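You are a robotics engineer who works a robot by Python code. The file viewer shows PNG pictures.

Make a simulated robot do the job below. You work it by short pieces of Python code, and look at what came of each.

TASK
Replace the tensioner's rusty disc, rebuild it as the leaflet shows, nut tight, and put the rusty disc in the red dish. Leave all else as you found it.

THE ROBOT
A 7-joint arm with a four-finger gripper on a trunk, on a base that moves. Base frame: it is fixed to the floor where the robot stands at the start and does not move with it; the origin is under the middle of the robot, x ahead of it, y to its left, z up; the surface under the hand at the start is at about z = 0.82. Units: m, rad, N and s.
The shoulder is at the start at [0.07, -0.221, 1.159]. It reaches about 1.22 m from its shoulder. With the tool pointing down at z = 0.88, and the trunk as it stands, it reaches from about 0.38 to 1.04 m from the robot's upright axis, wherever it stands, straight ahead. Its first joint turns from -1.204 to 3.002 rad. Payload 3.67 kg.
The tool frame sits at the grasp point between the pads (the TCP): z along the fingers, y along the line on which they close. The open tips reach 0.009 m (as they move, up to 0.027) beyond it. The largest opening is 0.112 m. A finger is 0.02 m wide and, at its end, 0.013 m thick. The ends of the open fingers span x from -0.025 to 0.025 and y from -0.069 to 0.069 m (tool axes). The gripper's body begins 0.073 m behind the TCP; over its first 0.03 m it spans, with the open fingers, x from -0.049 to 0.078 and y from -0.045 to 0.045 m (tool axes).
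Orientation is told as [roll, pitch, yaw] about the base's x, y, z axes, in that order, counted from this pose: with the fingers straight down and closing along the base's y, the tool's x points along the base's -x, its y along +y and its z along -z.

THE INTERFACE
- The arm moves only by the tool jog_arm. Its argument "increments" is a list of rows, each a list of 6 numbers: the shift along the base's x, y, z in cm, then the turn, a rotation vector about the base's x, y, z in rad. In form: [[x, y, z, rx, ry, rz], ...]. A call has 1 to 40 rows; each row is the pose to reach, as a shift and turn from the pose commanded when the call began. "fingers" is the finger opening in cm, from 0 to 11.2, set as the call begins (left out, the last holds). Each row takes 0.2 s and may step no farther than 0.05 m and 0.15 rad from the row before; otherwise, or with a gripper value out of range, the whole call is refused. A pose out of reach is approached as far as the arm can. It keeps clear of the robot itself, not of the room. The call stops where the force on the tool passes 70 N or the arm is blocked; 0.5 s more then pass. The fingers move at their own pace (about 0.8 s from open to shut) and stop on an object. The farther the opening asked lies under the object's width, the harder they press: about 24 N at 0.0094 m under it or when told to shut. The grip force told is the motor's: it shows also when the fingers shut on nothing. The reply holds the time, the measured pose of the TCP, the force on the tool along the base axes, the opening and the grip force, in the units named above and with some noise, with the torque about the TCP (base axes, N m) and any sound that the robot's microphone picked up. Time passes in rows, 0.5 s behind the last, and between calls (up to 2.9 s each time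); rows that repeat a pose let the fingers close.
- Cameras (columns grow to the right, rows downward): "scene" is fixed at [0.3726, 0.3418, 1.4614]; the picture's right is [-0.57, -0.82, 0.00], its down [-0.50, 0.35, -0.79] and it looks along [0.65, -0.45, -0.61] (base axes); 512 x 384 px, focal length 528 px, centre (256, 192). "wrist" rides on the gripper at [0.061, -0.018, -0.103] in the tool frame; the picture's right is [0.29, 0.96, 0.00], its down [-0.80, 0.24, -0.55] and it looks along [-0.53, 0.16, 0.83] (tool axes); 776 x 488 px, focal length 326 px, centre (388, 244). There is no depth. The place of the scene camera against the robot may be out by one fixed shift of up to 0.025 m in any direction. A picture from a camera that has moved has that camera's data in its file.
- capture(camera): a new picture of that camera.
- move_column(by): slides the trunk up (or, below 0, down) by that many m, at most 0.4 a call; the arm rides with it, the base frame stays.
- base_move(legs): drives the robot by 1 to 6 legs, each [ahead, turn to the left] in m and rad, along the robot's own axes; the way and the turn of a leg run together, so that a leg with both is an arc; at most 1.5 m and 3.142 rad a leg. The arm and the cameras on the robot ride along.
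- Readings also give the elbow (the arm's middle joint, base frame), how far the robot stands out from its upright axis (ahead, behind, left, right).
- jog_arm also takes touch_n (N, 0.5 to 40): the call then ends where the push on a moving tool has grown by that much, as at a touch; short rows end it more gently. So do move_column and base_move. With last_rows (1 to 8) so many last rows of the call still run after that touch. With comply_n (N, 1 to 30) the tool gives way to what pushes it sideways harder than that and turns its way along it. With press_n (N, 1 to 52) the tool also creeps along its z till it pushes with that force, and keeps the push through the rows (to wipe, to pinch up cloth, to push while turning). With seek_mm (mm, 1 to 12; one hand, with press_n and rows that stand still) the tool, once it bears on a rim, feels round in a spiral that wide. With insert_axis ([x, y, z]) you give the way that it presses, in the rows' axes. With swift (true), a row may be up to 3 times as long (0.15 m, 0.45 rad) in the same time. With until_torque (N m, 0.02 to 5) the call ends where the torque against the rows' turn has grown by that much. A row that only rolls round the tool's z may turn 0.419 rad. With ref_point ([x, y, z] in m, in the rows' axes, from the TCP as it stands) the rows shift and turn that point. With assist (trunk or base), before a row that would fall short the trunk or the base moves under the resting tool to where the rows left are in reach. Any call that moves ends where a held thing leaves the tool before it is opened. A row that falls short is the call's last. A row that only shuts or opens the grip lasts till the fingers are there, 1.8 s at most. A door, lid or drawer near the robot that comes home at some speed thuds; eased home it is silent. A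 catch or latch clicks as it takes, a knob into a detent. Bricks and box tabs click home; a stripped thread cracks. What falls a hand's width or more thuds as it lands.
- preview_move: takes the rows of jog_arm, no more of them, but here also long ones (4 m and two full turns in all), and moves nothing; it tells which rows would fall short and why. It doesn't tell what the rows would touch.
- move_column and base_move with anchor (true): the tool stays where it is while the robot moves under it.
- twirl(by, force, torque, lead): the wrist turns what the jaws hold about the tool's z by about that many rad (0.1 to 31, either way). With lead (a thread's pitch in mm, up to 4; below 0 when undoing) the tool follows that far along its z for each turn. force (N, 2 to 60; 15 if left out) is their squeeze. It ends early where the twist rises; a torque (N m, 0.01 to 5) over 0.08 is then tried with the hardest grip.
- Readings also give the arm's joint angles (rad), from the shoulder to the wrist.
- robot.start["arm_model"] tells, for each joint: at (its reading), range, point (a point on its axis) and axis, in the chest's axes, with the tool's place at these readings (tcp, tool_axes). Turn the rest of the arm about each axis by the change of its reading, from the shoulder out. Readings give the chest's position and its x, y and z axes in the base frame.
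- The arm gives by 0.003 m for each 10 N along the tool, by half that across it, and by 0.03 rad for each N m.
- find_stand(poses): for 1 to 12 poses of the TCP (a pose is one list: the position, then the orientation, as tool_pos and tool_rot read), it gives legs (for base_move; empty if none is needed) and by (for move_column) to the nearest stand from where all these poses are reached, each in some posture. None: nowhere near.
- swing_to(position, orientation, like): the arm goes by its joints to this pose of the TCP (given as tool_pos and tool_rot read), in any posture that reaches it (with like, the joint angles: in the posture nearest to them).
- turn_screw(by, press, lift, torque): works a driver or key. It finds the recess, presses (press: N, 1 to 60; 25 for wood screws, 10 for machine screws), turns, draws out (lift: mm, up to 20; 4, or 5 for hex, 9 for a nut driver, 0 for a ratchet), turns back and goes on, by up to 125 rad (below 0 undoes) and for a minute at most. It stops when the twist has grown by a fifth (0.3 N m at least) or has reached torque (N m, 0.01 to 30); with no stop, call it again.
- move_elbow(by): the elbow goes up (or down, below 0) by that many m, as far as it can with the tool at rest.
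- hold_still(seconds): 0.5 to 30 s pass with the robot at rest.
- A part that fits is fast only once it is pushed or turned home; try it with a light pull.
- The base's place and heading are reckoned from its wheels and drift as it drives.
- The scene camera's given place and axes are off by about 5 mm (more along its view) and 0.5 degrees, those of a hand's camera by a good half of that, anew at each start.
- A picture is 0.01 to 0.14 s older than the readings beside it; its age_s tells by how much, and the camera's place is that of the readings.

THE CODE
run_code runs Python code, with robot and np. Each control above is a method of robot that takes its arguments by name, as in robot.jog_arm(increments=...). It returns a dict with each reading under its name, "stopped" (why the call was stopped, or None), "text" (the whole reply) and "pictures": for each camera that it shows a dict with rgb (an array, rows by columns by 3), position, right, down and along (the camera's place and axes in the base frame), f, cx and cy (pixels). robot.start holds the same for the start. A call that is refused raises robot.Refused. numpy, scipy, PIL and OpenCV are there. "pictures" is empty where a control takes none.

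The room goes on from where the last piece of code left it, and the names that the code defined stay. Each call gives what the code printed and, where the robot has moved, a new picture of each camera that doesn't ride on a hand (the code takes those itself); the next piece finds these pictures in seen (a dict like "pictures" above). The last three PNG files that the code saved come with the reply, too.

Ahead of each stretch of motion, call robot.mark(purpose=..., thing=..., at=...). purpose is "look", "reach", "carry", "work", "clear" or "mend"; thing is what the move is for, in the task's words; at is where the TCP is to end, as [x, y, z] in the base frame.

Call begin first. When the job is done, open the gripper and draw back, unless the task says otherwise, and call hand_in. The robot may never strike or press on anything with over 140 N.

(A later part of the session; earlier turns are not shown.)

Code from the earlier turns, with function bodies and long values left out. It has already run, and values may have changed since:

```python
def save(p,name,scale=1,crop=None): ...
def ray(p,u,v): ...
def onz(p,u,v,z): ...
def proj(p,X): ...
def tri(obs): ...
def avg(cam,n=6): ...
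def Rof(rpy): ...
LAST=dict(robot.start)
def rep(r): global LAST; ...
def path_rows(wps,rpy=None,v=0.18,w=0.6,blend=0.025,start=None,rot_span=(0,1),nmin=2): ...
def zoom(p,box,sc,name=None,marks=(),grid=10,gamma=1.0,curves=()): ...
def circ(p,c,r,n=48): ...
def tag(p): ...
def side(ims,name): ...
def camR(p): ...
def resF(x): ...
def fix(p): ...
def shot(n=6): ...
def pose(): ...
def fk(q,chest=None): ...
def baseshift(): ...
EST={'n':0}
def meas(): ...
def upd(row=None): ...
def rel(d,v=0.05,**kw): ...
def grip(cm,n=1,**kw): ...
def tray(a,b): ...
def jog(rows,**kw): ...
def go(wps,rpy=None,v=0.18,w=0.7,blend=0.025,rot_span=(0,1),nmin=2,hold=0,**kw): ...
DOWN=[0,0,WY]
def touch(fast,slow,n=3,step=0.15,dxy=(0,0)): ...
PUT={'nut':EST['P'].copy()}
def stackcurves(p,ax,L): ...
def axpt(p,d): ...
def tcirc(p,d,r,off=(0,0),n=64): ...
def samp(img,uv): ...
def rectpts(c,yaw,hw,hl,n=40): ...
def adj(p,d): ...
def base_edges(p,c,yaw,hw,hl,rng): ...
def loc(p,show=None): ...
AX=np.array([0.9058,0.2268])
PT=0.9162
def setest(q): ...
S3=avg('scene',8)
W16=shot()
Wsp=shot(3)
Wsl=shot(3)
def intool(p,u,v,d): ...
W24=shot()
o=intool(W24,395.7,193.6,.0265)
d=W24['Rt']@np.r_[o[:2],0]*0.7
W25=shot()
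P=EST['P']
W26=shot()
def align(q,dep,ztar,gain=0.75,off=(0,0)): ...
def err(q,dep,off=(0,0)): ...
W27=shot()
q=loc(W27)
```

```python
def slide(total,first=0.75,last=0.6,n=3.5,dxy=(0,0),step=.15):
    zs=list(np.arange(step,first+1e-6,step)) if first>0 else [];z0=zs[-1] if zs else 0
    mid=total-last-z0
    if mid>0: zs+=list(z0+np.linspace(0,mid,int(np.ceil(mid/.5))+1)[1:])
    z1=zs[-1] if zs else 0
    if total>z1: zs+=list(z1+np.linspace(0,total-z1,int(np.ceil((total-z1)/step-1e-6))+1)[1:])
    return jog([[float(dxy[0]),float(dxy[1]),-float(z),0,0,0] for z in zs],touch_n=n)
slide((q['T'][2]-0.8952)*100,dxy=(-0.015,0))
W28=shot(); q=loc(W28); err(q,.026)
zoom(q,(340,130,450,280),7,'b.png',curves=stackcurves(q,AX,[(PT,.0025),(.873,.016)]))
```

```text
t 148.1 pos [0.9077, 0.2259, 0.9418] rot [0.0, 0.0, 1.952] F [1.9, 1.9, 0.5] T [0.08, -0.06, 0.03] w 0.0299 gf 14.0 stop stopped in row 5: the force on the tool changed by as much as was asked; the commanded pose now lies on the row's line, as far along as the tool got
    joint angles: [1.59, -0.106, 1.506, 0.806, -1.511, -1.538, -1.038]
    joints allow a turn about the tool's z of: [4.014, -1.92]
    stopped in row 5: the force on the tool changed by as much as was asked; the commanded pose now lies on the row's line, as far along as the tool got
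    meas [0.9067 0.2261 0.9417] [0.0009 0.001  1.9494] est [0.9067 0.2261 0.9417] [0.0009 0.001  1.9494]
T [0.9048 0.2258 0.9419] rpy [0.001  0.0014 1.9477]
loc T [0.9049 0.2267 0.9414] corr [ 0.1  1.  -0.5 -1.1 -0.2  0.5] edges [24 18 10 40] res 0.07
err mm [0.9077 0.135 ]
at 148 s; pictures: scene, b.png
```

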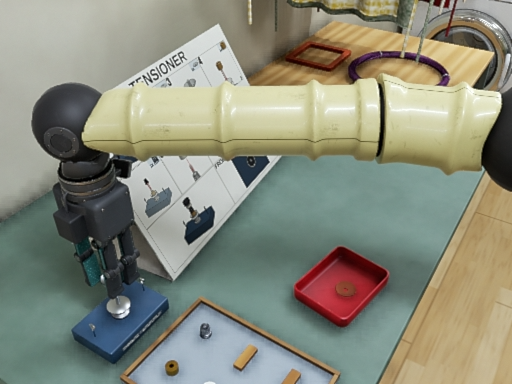

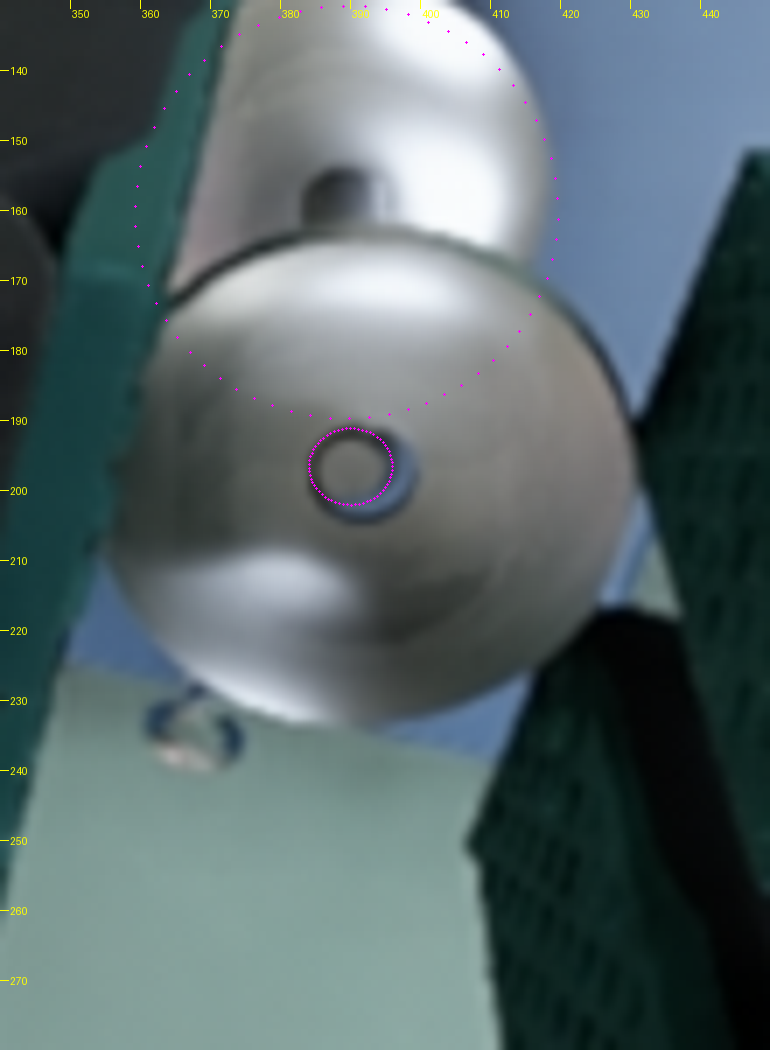

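```python
slide((q['T'][2]-0.8952)*100,first=.4,step=.1,dxy=(0.11,0.03),n=4)
W28=shot(); q=loc(W28); err(q,.026)
zoom(q,(340,130,450,280),7,'b.png',curves=stackcurves(q,AX,[(PT,.0025),(.873,.016)]))
```

```text
t 150.0 pos [0.9087, 0.2264, 0.9305] rot [0.007, 0.002, 1.95] F [-2.3, 1.3, -0.7] T [0.03, 0.13, 0.0] w 0.0299 gf 14.2 stop stopped in row 7: the force on the tool changed by as much as was asked; the commanded pose now lies on the row's line, as far along as the tool got
    joint angles: [1.583, -0.115, 1.492, 0.789, -1.504, -1.527, -1.049]
    joints allow a turn about the tool's z of: [4.014, -1.92]
    stopped in row 7: the force on the tool changed by as much as was asked; the commanded pose now lies on the row's line, as far along as the tool got
    meas [0.9082 0.2271 0.9308] [0.0063 0.0017 1.9497] est [0.9082 0.2271 0.9308] [0.0063 0.0017 1.9497]
T [0.9073 0.2268 0.9308] rpy [0.0071 0.0021 1.9481]
loc T [0.9064 0.2269 0.9305] corr [-0.9  0.2 -0.3 -0.5  0.   0.9] edges [22 16 21 40] res 0.08
err mm [-0.4763  0.0006]
at 150 s; pictures: scene, b.png
```

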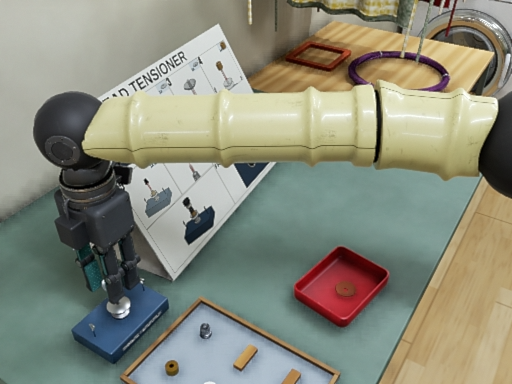

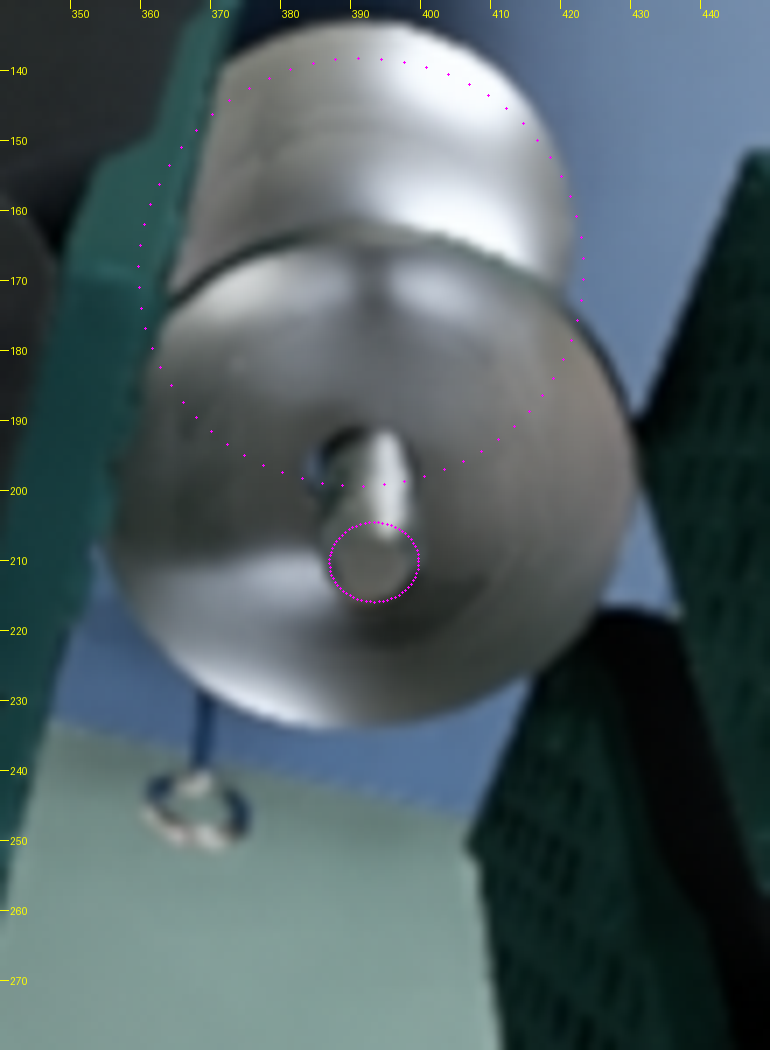

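```python
slide((q['T'][2]-0.8950)*100,first=.2,step=.2,last=.6,dxy=(-0.06,0.0),n=7)
W28=shot(); q=loc(W28); err(q,.026)
zoom(q,(340,130,450,280),7,'b.png',curves=stackcurves(q,AX,[(PT,.0025),(.873,.016)]))
```

```text
t 151.3 pos [0.9082, 0.2261, 0.9266] rot [0.002, 0.004, 1.949] F [0.0, -1.0, -0.2] T [0.02, 0.02, 0.0] w 0.0299 gf 13.3 stop stopped in row 4: the force on the tool changed by as much as was asked; the commanded pose now lies on the row's line, as far along as the tool got
    joint angles: [1.583, -0.112, 1.482, 0.796, -1.499, -1.518, -1.044]
    joints allow a turn about the tool's z of: [4.014, -1.92]
    stopped in row 4: the force on the tool changed by as much as was asked; the commanded pose now lies on the row's line, as far along as the tool got
    meas [0.9071 0.2266 0.9268] [0.0027 0.0029 1.949 ] est [0.9071 0.2266 0.9268] [0.0027 0.0029 1.949 ]
T [0.9051 0.2261 0.9264] rpy [0.0034 0.003  1.9485]
loc T [0.9058 0.2263 0.9276] corr [ 0.8  0.2  1.2 -0.2  0.2 -1.1] edges [22 16 20 40] res 0.07
err mm [0.0201 0.574 ]
at 151 s; pictures: scene, b.png
```

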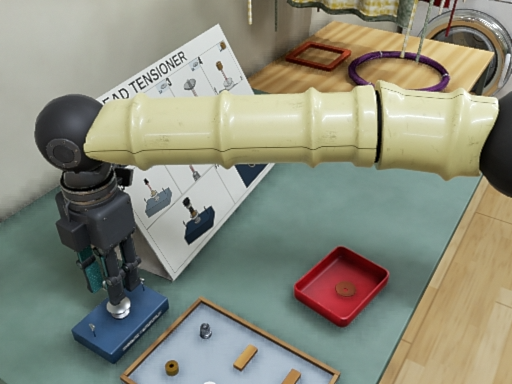

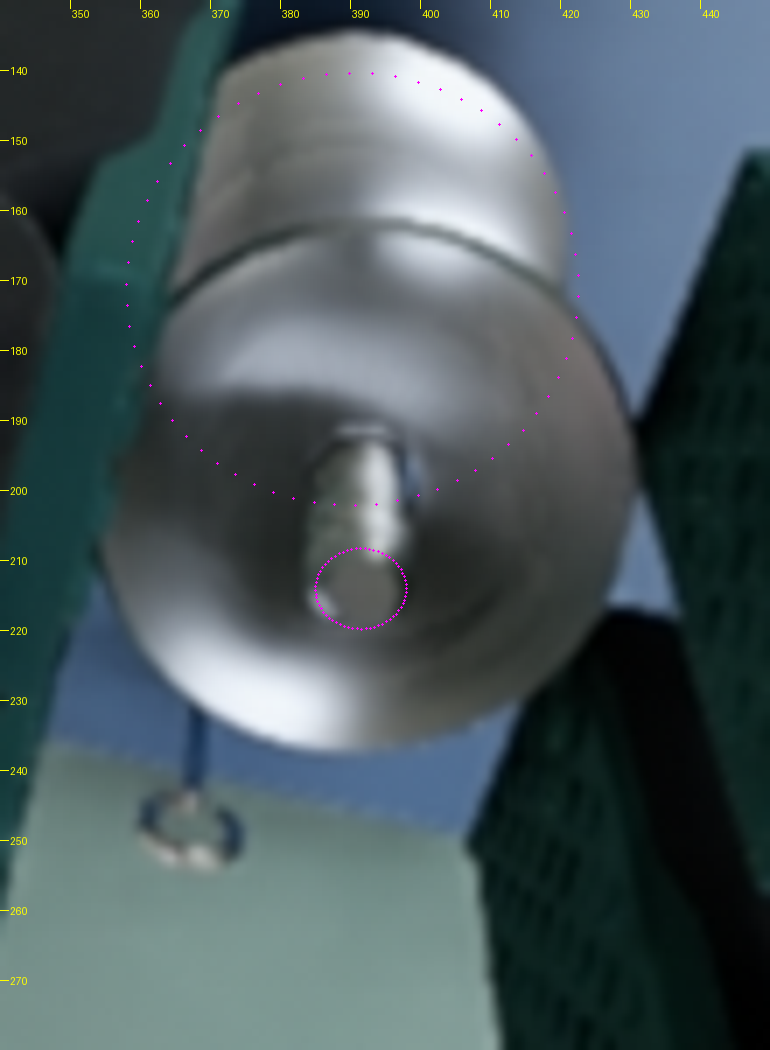

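```python
robot.mark(purpose='mend',thing='new disc (caught at the end of the thread)',at=[*AX,0.896])
jog([[0,0.05,0.01,0,0,0],[0,0.08,0.01,0,0,0],[0,0.08,0,0,0,0]]+[[0,0.08,-0.08*k,0,0,0] for k in range(1,8)],touch_n=5)
W29=shot(); q=loc(W29); err(q,.026)
zoom(q,(345,150,440,250),10,'b.png',curves=stackcurves(q,AX,[(PT,.0025)]))
```

```text
t 153.5 pos [0.9063, 0.2277, 0.9221] rot [0.004, 0.004, 1.949] F [-1.3, 0.5, 0.4] T [-0.02, 0.01, 0.03] w 0.0299 gf 13.3 stop None
    joint angles: [1.58, -0.115, 1.477, 0.792, -1.499, -1.513, -1.045]
    joints allow a turn about the tool's z of: [4.014, -1.92]
    meas [0.907  0.2272 0.9226] [0.0035 0.0032 1.949 ] est [0.9071 0.2273 0.9219] [0.0031 0.0031 1.949 ]
T [0.9063 0.2257 0.9223] rpy [0.0044 0.0027 1.9486]
loc T [0.9061 0.2268 0.9228] corr [-0.2  1.1  0.5  0.   0.  -0.2] edges [22 15 20 40] res 0.07
err mm [-0.2357  0.1494]
at 154 s; pictures: scene, b.png
```

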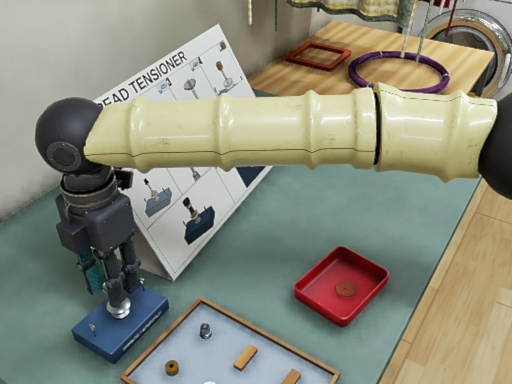

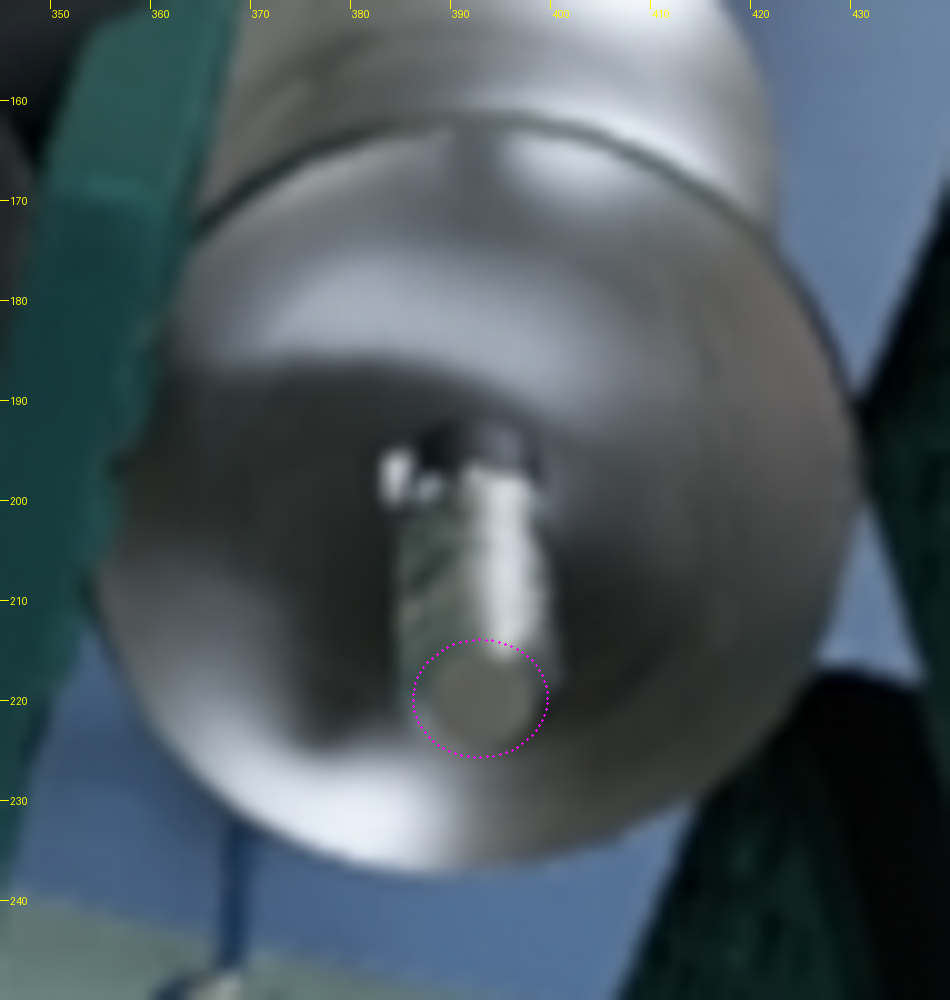

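```python
robot.mark(purpose='carry',thing='new disc (down the post)',at=[*AX,0.8955])
slide((q['T'][2]-0.8953)*100,first=.3,step=.3,last=.6,dxy=(-0.01,0.0),n=7)
W30=shot(); q=loc(W30); err(q,.026)
zoom(q,(340,130,450,280),7,'b.png',curves=stackcurves(q,AX,[(PT,.0025),(.873,.016)]))
```

```text
t 155.3 pos [0.9067, 0.2273, 0.8946] rot [0.005, 0.0, 1.951] F [-3.2, 1.2, 1.5] T [-0.01, 0.06, 0.0] w 0.0299 gf 13.3 stop None
    joint angles: [1.557, -0.119, 1.452, 0.782, -1.496, -1.484, -1.052]
    joints allow a turn about the tool's z of: [4.014, -1.92]
    meas [0.9071 0.227  0.8951] [0.0052 0.0008 1.9504] est [0.907  0.2272 0.8946] [0.0038 0.0023 1.9495]
T [0.9062 0.226  0.8952] rpy [0.0055 0.0005 1.9497]
loc T [0.9062 0.2266 0.8958] corr [-0.   0.6  0.6 -1.  -0.  -1. ] edges [19 13 22 40] res 0.08
err mm [-0.3102  0.2484]
at 155 s; pictures: scene, b.png
```

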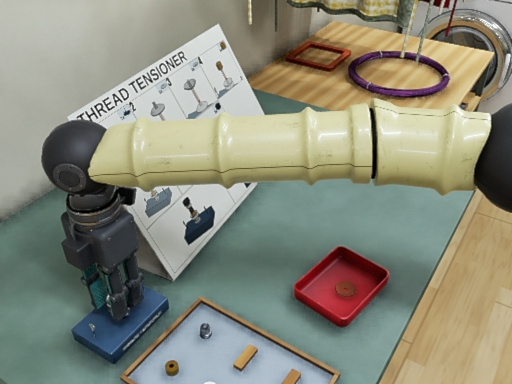

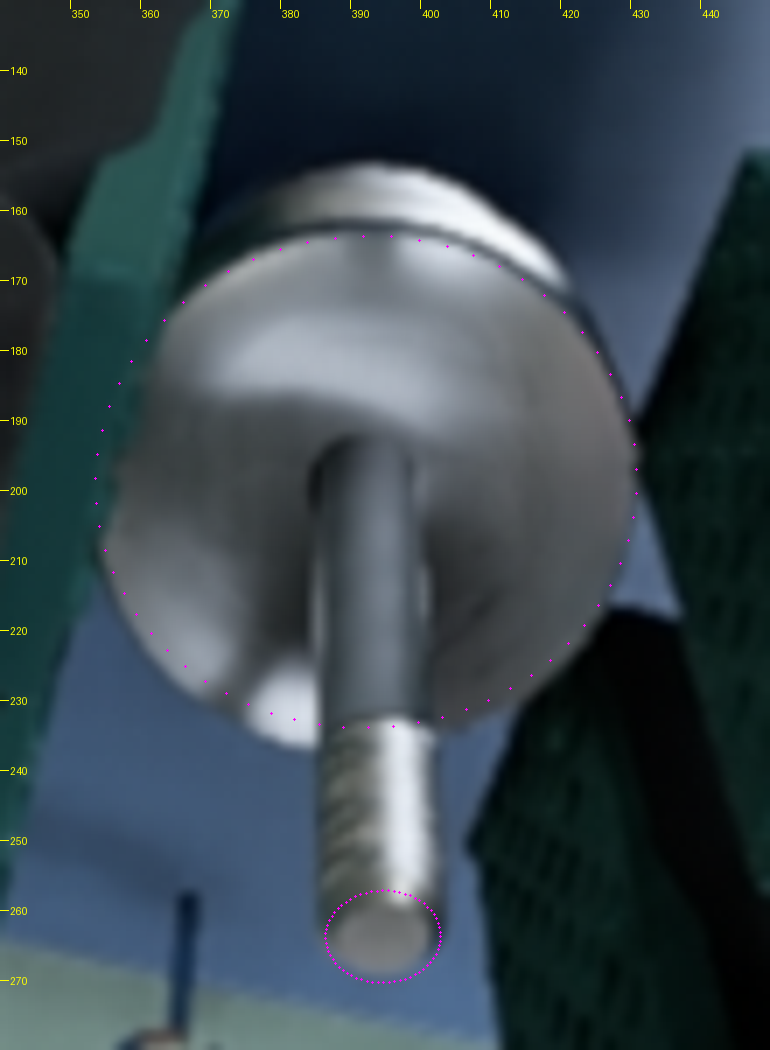

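```python
robot.mark(purpose='clear',thing='new disc',at=list(EST['P']))
grip(3.8)
W31=shot(); q=loc(W31)
zoom(q,(340,130,450,280),7,'b.png',curves=stackcurves(q,AX,[(PT,.0025),(.873,.016)]))
```

```text
t 156.0 pos [0.9075, 0.2261, 0.8954] rot [0.005, 0.0, 1.949] F [-0.2, -1.1, 0.4] T [0.0, 0.0, 0.01] w 0.0382 gf 0.2 stop None
    mean force: [-0.88, 0.31, 0.33]
    joint angles: [1.557, -0.12, 1.45, 0.78, -1.496, -1.484, -1.052]
    joints allow a turn about the tool's z of: [4.014, -1.92]
    meas [0.9077 0.2264 0.8951] [0.0053 0.0024 1.9493] est [0.9072 0.227  0.8947] [0.0042 0.0023 1.9494]
T [0.9069 0.2262 0.8947] rpy [0.0055 0.0034 1.9492]
loc T [0.9068 0.2264 0.8954] corr [-0.1  0.2  0.7 -0.   0.3 -0.7] edges [16 13 30 40] res 0.08
at 156 s; pictures: scene, b.png
```

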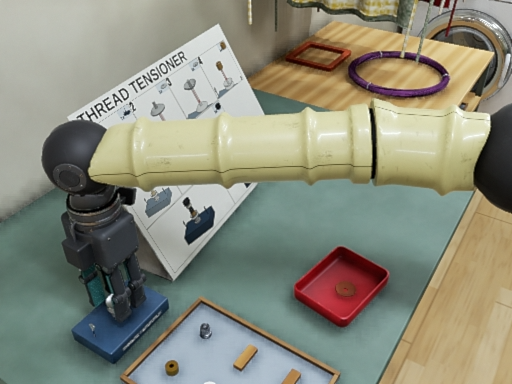

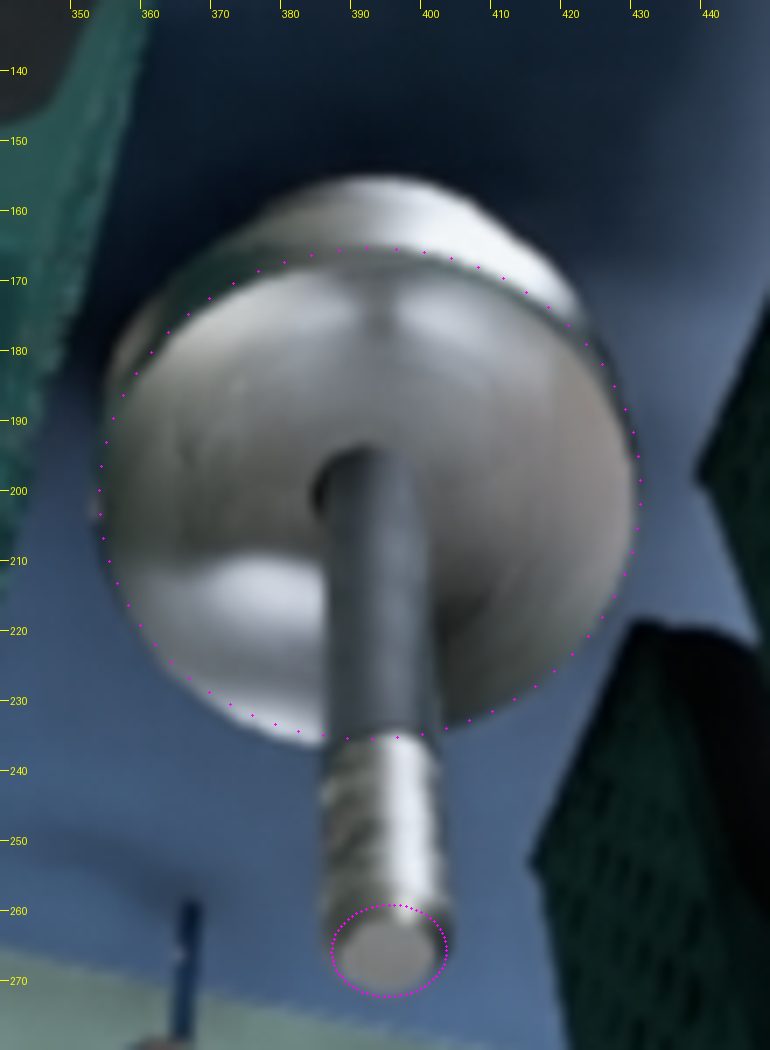

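```python
AX=np.array([0.90595,0.2269])
S=PUT['sleeve']
robot.mark(purpose='reach',thing='brass sleeve',at=[S[0],S[1],0.858])
P=EST['P']
go([[P[0],P[1],0.968],[0.865,0.219,0.968],[S[0],S[1],0.91],[S[0],S[1],0.858]],DOWN,v=0.15,blend=0.02)
W32=shot(); save(W32,'a.png',2)
side([zoom(p,(350,150,440,240),8,gamma=.8,curves=[tcirc(p,.0202,.009),tcirc(p,.0202,.003)]) for p in (W32,Wsl)],'b.png')
```

```text
t 158.8 pos [0.791, 0.205, 0.8581] rot [-0.003, 0.003, 1.949] F [0.8, 0.4, 0.0] T [0.0, -0.01, 0.0] w 0.0382 gf 0.1 stop None
    joint angles: [1.532, 0.08, 1.436, 1.297, -1.574, -1.428, -0.731]
    joints allow a turn about the tool's z of: [3.665, -2.269]
    meas [0.7899 0.2053 0.8579] [-0.0023  0.0029  1.9498] est [0.7906 0.2052 0.858 ] [-0.0006  0.0007  1.95  ]
T [0.7891 0.2042 0.8579] rpy [-0.0019  0.0032  1.9492]
at 159 s; pictures: scene, a.png, b.png
```

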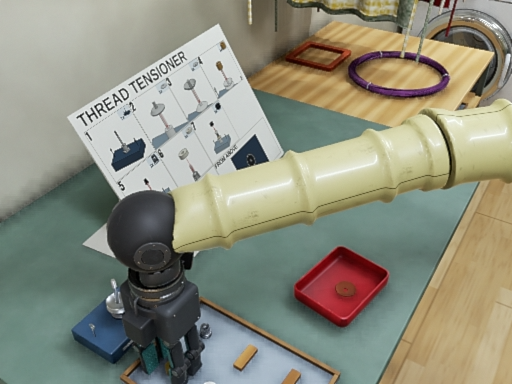

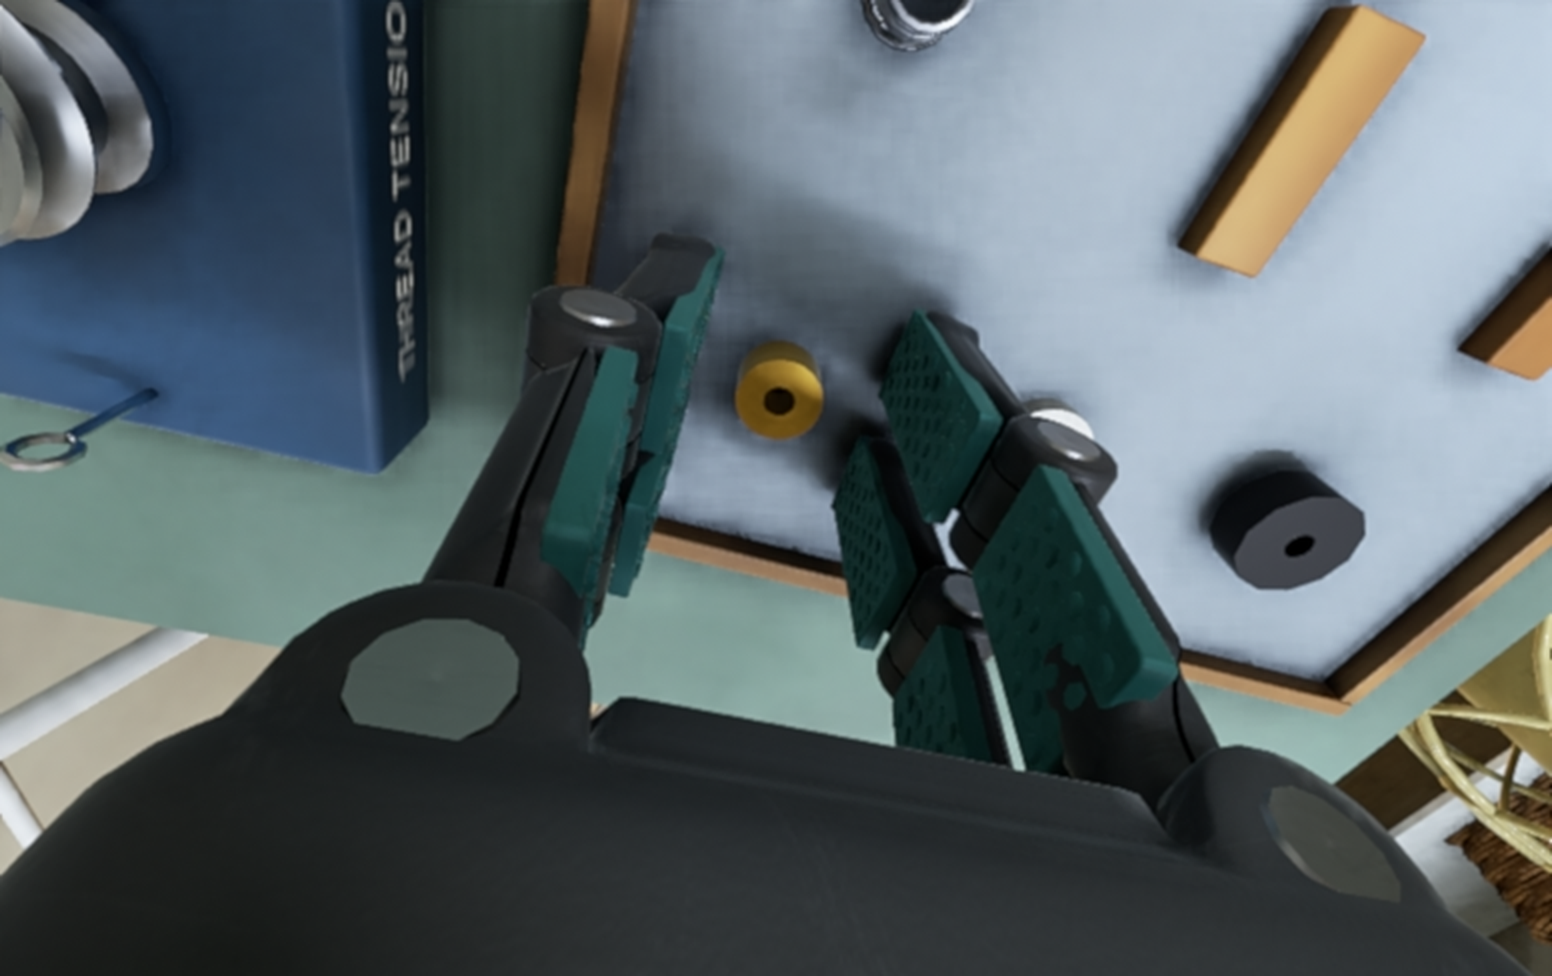

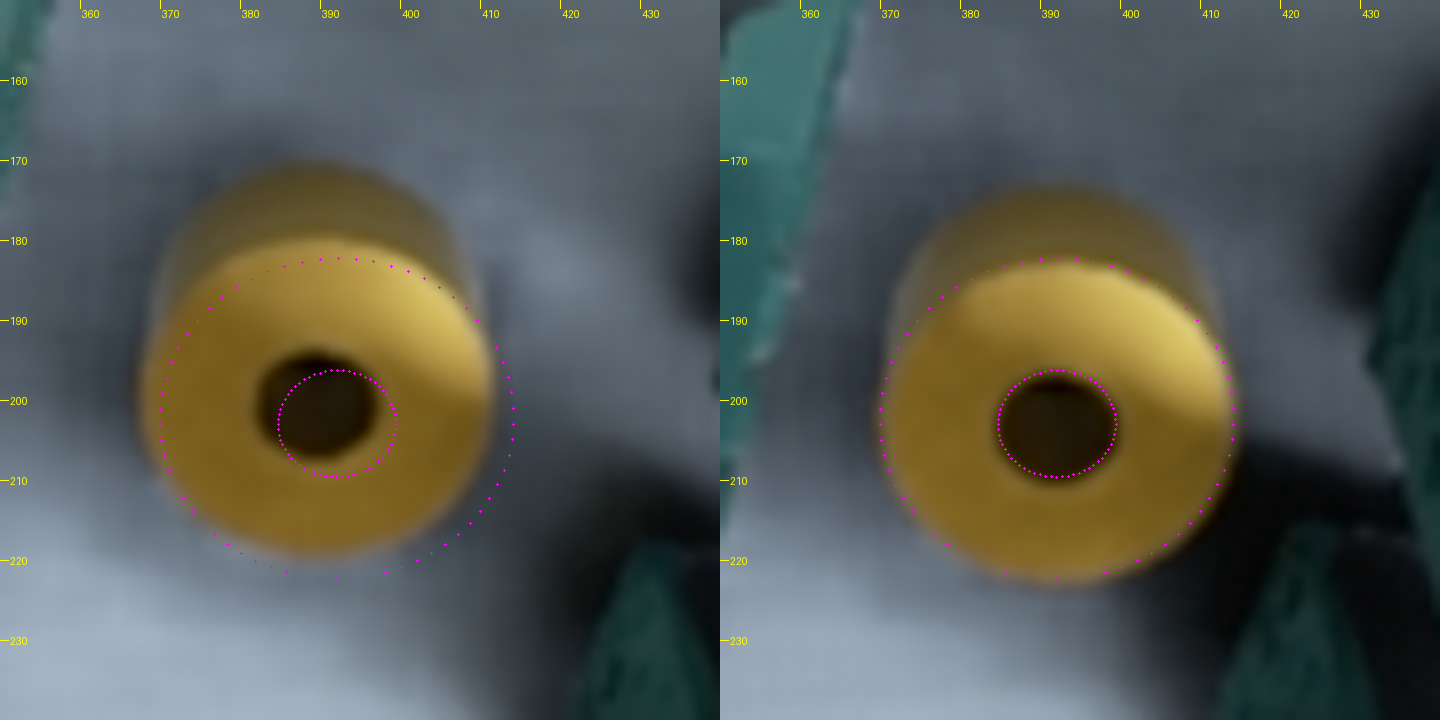

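```python
o=intool(W32,389.6,200.6,.021); d=W32['Rt']@np.r_[o[:2],0]*0.6; print(o,d)
go(EST['P']+[d[0],d[1],0],DOWN,v=0.03,fingers=0.55,hold=1)
assert 0.012<LAST['grip_width']<0.018
robot.mark(purpose='carry',thing='brass sleeve (onto the post)',at=[*AX,0.903])
P=EST['P']
go([[P[0],P[1],0.915],[0.865,0.219,0.978],[*AX,0.978],[*AX,0.9555]],DOWN,v=0.13,blend=0.018,hold=1)
W33=shot(); q=loc(W33); err(q,.032)
zoom(q,(340,130,450,240),9,'b.png',curves=stackcurves(q,AX,[(PT,.0025)])+[tcirc(q,.021,.009),tcirc(q,.021,.003),tcirc(q,.032,.009)])
```

```text
[ 0.0004 -0.0012  0.021 ] [0.0008 0.     0.    ]
t 160.0 pos [0.7913, 0.2048, 0.8583] rot [-0.003, 0.003, 1.951] F [-0.8, 0.6, 1.6] T [0.02, -0.02, 0.01] w 0.0141 gf 17.0 stop None
    joint angles: [1.532, 0.08, 1.435, 1.295, -1.573, -1.426, -0.733]
    joints allow a turn about the tool's z of: [3.665, -2.269]
    meas [0.7903 0.2051 0.8579] [-0.0024  0.0023  1.9505] est [0.7911 0.2052 0.8579] [-0.0006  0.0006  1.9501]
t 162.7 pos [0.9064, 0.2278, 0.9562] rot [-0.003, 0.003, 1.951] F [0.0, 0.2, -0.3] T [0.02, -0.04, 0.05] w 0.0141 gf 16.1 stop None
    joint angles: [1.614, -0.108, 1.491, 0.806, -1.484, -1.538, -1.038]
    joints allow a turn about the tool's z of: [4.014, -1.92]
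    meas [0.9059 0.2274 0.9556] [-0.0023  0.0018  1.9496] est [0.9059 0.227  0.9555] [-0.0006  0.0005  1.9499]
T [0.9056 0.2269 0.9558] rpy [-0.0009  0.0008  1.9488]
loc T [0.9056 0.2272 0.9556] corr [-0.   0.3 -0.3 -1.2 -0.5 -0.1] edges [29 19  3 40] res 0.08
err mm [ 0.3157 -0.233 ]
at 163 s; pictures: scene, b.png
```

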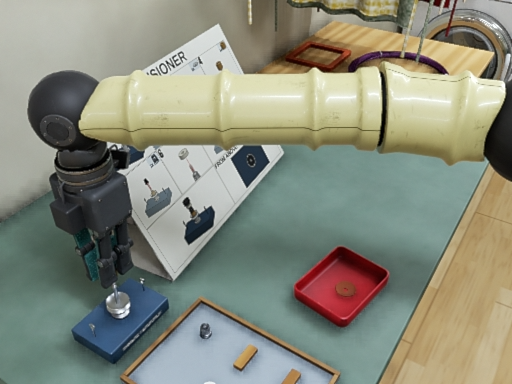

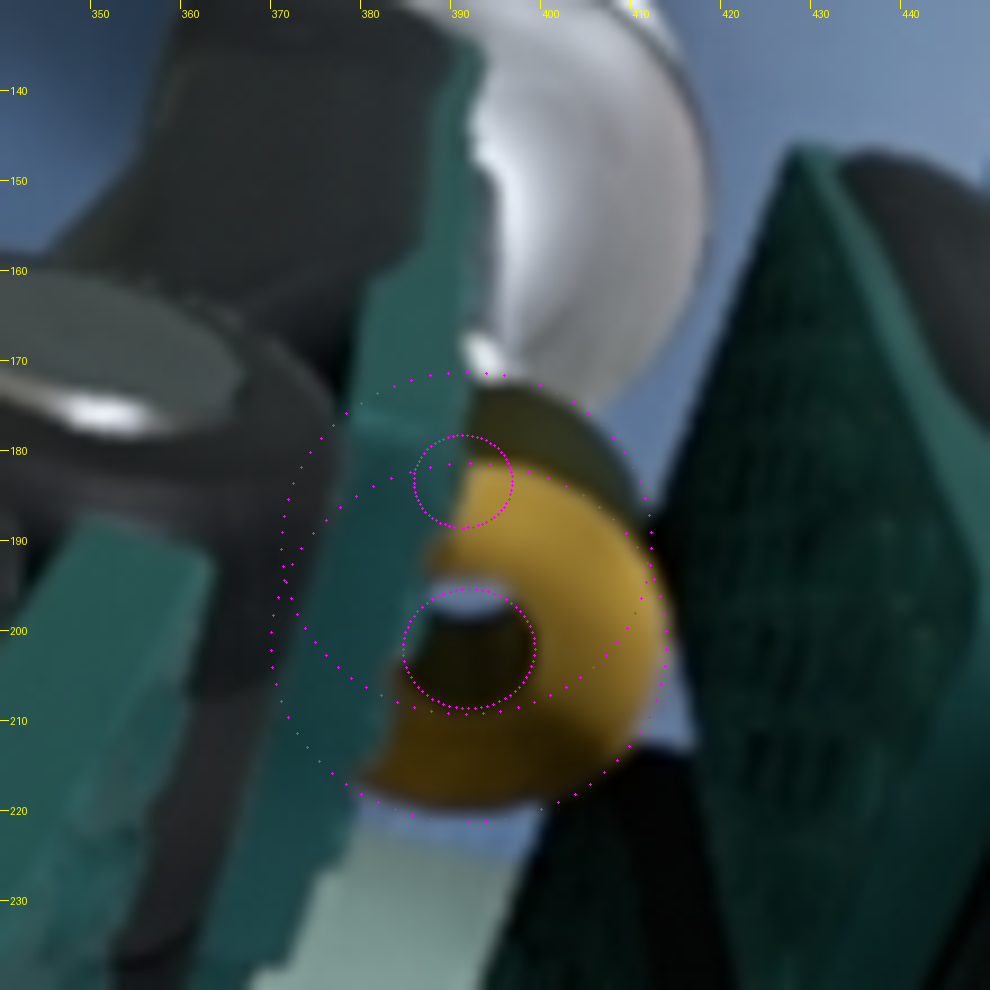

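```python
def zrows(z0,z1,slow,dxy=(0,0),fs=.0045,ss=.0012):
    z=z0;rows=[]
    while z>z1+1e-6:
        st=ss if any(lo<z and z-fs<hi for lo,hi in slow) else fs
        z=max(z1,z-st); rows.append([float(dxy[0]),float(dxy[1]),float((z-z0)*100),0,0,0])
    return rows
rows=zrows(q['T'][2],0.9032,[(.946,.949),(.932,.935),(.90,.904)],(0.02,-0.015)); print(len(rows))
jog(rows,touch_n=6)
W34=shot(); q=loc(W34); err(q,.032)
zoom(q,(340,130,450,270),7,'b.png',curves=stackcurves(q,AX,[(PT,.0025)])+[tcirc(q,.022,.009)])
```

```text
19
t 165.9 pos [0.9057, 0.2278, 0.9337] rot [-0.003, 0.003, 1.951] F [-1.2, 0.8, 1.8] T [0.03, 0.02, -0.01] w 0.0141 gf 16.3 stop stopped in row 14: the force on the tool changed by as much as was asked; the commanded pose now lies on the row's line, as far along as the tool got
    joint angles: [1.599, -0.11, 1.464, 0.803, -1.477, -1.51, -1.042]
    joints allow a turn about the tool's z of: [4.014, -1.92]
    stopped in row 14: the force on the tool changed by as much as was asked; the commanded pose now lies on the row's line, as far along as the tool got
    meas [0.9061 0.2271 0.9335] [-0.0022  0.002   1.9506] est [0.9061 0.2271 0.9335] [-0.0022  0.002   1.9506]
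T [0.9069 0.2264 0.9344] rpy [-0.001  0.001  1.95 ]
loc T [0.9061 0.2267 0.934 ] corr [-0.8  0.3 -0.4 -0.6 -0.1 -1. ] edges [26 17  6 40] res 0.09
err mm [-0.1781  0.2234]
at 166 s; pictures: scene, b.png
```

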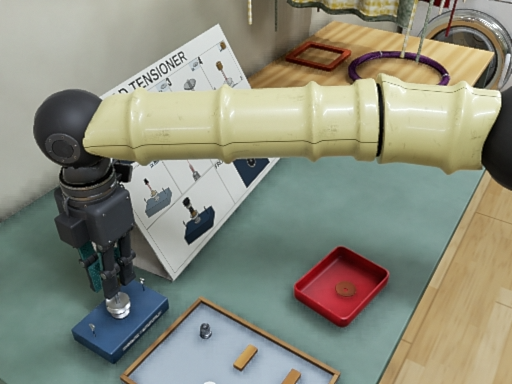

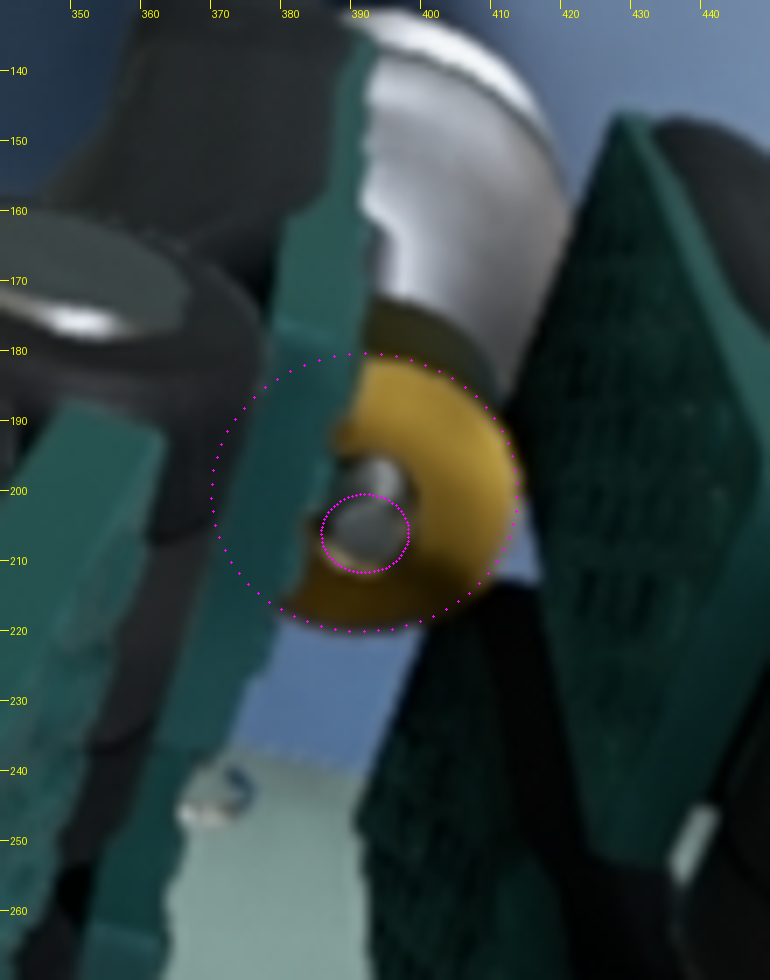

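```python
dxy=(-0.02,0.04)
rows=[[dxy[0],dxy[1],0.01,0,0,0]]+zrows(q['T'][2],0.9032,[(.932,.935),(.90,.904)],dxy); print(len(rows))
jog(rows,touch_n=6)
W34=shot(); q=loc(W34); err(q,.032)
zoom(q,(340,130,450,270),7,'b.png',curves=stackcurves(q,AX,[(PT,.0025)])+[tcirc(q,.022,.009)])
```

```text
11
t 168.4 pos [0.9069, 0.2284, 0.9018] rot [-0.001, 0.003, 1.949] F [-0.2, -0.1, -0.6] T [-0.02, 0.01, 0.0] w 0.0141 gf 15.6 stop None
    joint angles: [1.574, -0.115, 1.433, 0.796, -1.475, -1.475, -1.044]
    joints allow a turn about the tool's z of: [4.014, -1.92]
    meas [0.9065 0.2273 0.9022] [-0.001   0.0031  1.9496] est [0.9062 0.2274 0.9024] [-0.0016  0.0025  1.9501]
T [0.9069 0.2263 0.9036] rpy [-0.0006  0.0029  1.9492]
loc T [0.9059 0.2273 0.903 ] corr [-1.1  1.  -0.6 -0.2 -0.1 -0.5] edges [23 18  8 40] res 0.09
err mm [ 0.0137 -0.3318]
at 168 s; pictures: scene, b.png
```

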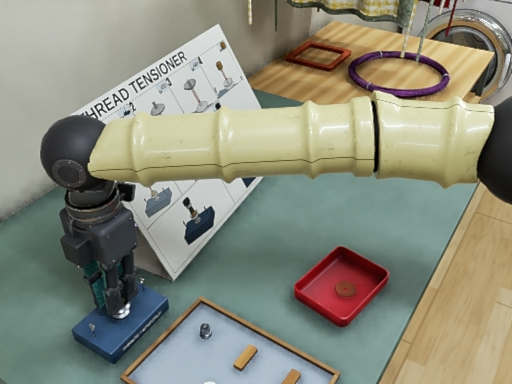

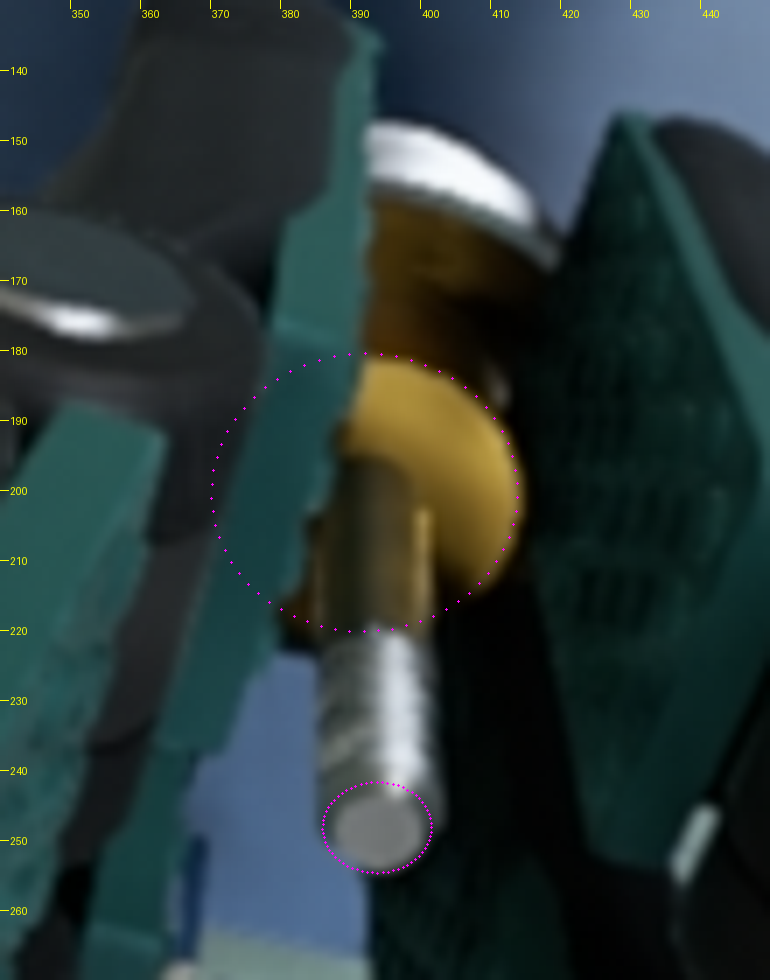

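```python
robot.mark(purpose='clear',thing='brass sleeve',at=list(EST['P']))
grip(2.8)
W35=shot(); q35=loc(W35)
S=PUT['spring']
robot.mark(purpose='reach',thing='spring',at=[S[0],S[1],0.8565])
P=EST['P']
go([[P[0],P[1],0.968],[0.875,0.196,0.968],[S[0],S[1],0.915],[S[0],S[1],0.8570]],DOWN,v=0.15,blend=0.02)
W36=shot(); save(W36,'a.png',2)
side([zoom(p,(350,150,440,240),5,gamma=.8,curves=[tcirc(p,.0286,.0087),tcirc(p,.0106,.0065)]) for p in (W36,Wsp)]+[zoom(q35,(340,130,450,270),5,curves=stackcurves(q35,AX,[(.882,.009),(.873,.016)]))],'b.png')
```

```text
t 169.1 pos [0.9072, 0.2284, 0.9016] rot [-0.001, 0.003, 1.949] F [-0.3, 0.0, 0.1] T [0.0, -0.01, 0.01] w 0.0281 gf 0.0 stop None
    mean force: [-0.4, -0.36, 0.16]
    joint angles: [1.574, -0.115, 1.433, 0.794, -1.475, -1.475, -1.045]
    joints allow a turn about the tool's z of: [4.014, -1.92]
    meas [0.907  0.2271 0.9021] [-0.001   0.0031  1.9492] est [0.9065 0.2273 0.9023] [-0.0014  0.0027  1.9498]
T [0.9072 0.2263 0.9034] rpy [-0.0004  0.0027  1.9492]
loc T [0.9062 0.2272 0.9029] corr [-1.   0.9 -0.5  0.1 -0.  -0.4] edges [20 15 21 40] res 0.08
t 171.9 pos [0.8188, 0.139, 0.8583] rot [0.0, -0.003, 1.952] F [0.3, 0.7, 0.1] T [0.01, -0.01, 0.02] w 0.0281 gf 0.1 stop None
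    joint angles: [1.56, 0.176, 1.403, 1.319, -1.538, -1.401, -0.808]
    joints allow a turn about the tool's z of: [3.84, -2.094]
    meas [0.8183 0.1389 0.8574] [-0.0005 -0.0029  1.9501] est [0.8175 0.1381 0.8571] [-0.0001 -0.0007  1.95  ]
T [0.8181 0.1393 0.8572] rpy [ 0.0002 -0.0036  1.9492]
at 172 s; pictures: scene, a.png, b.png
```

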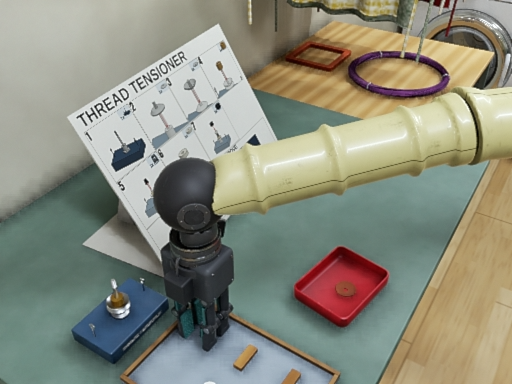

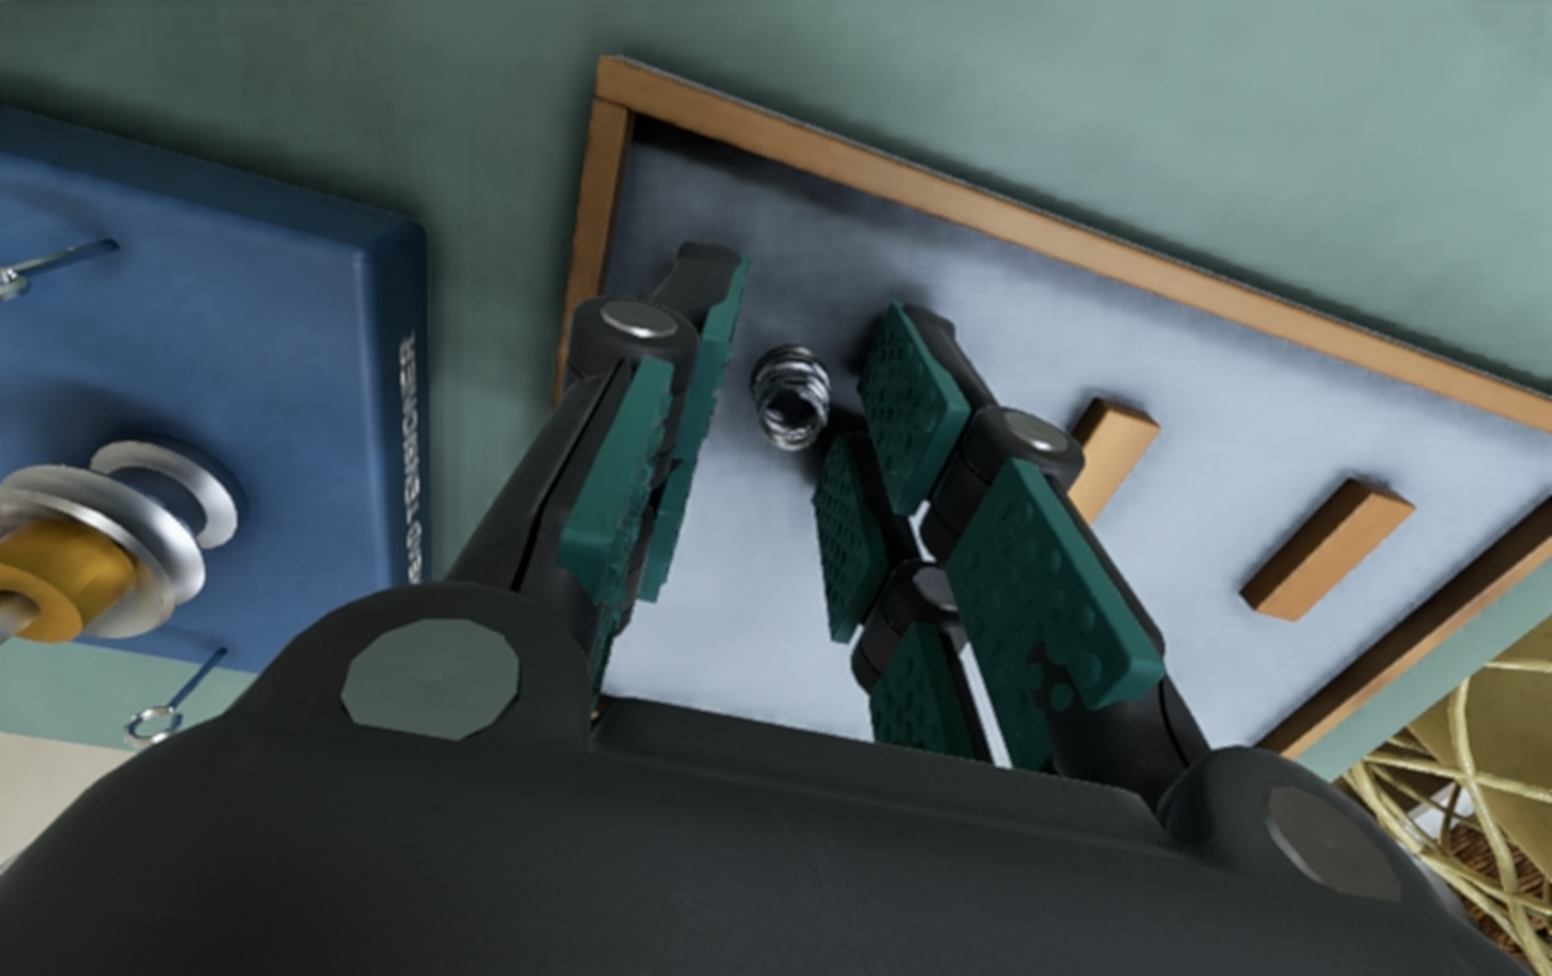

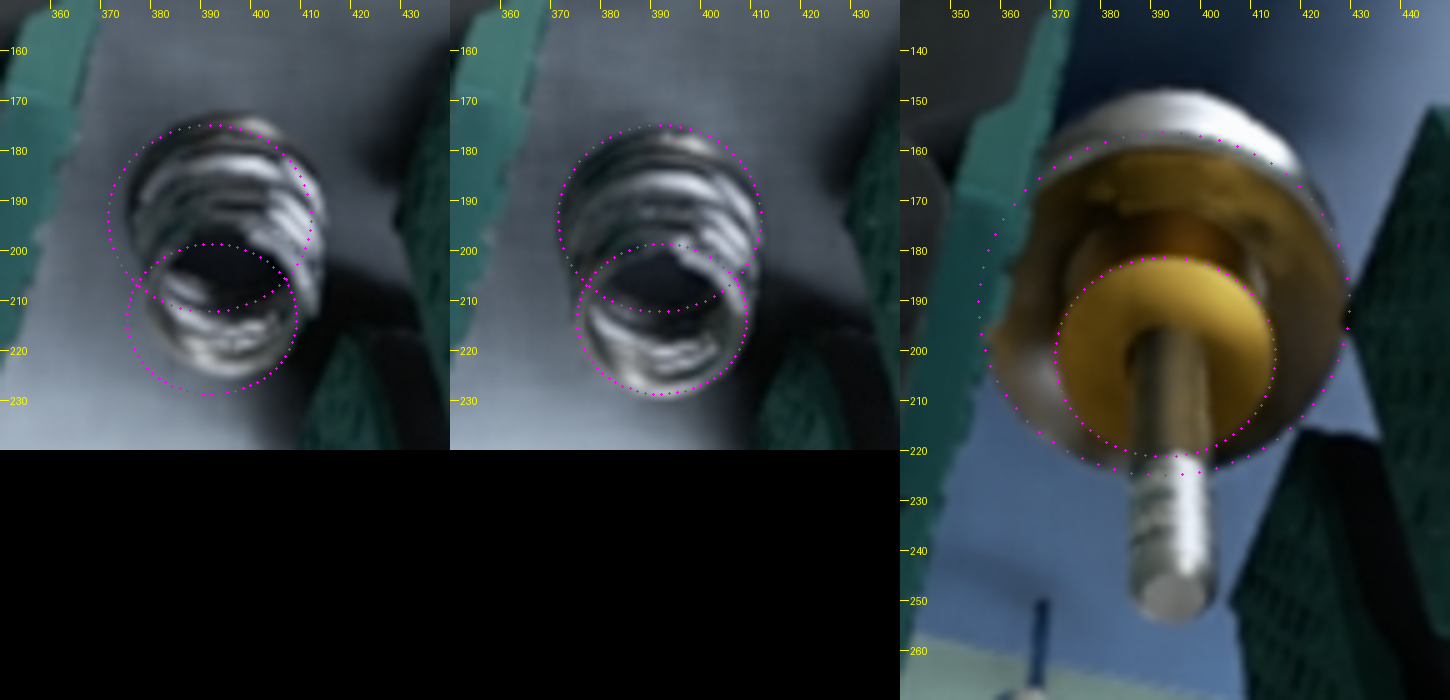

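```python
side([zoom(W16,(0,205,130,340),6,gamma=.8),zoom(W36,(0,200,130,335),6,gamma=.8)],'a.png')
S6=avg('scene',8); side([zoom(S3,(95,270,145,325),14),zoom(S6,(95,270,145,325),14)],'b.png')
```

```text
at 172 s; pictures: a.png, b.png
```

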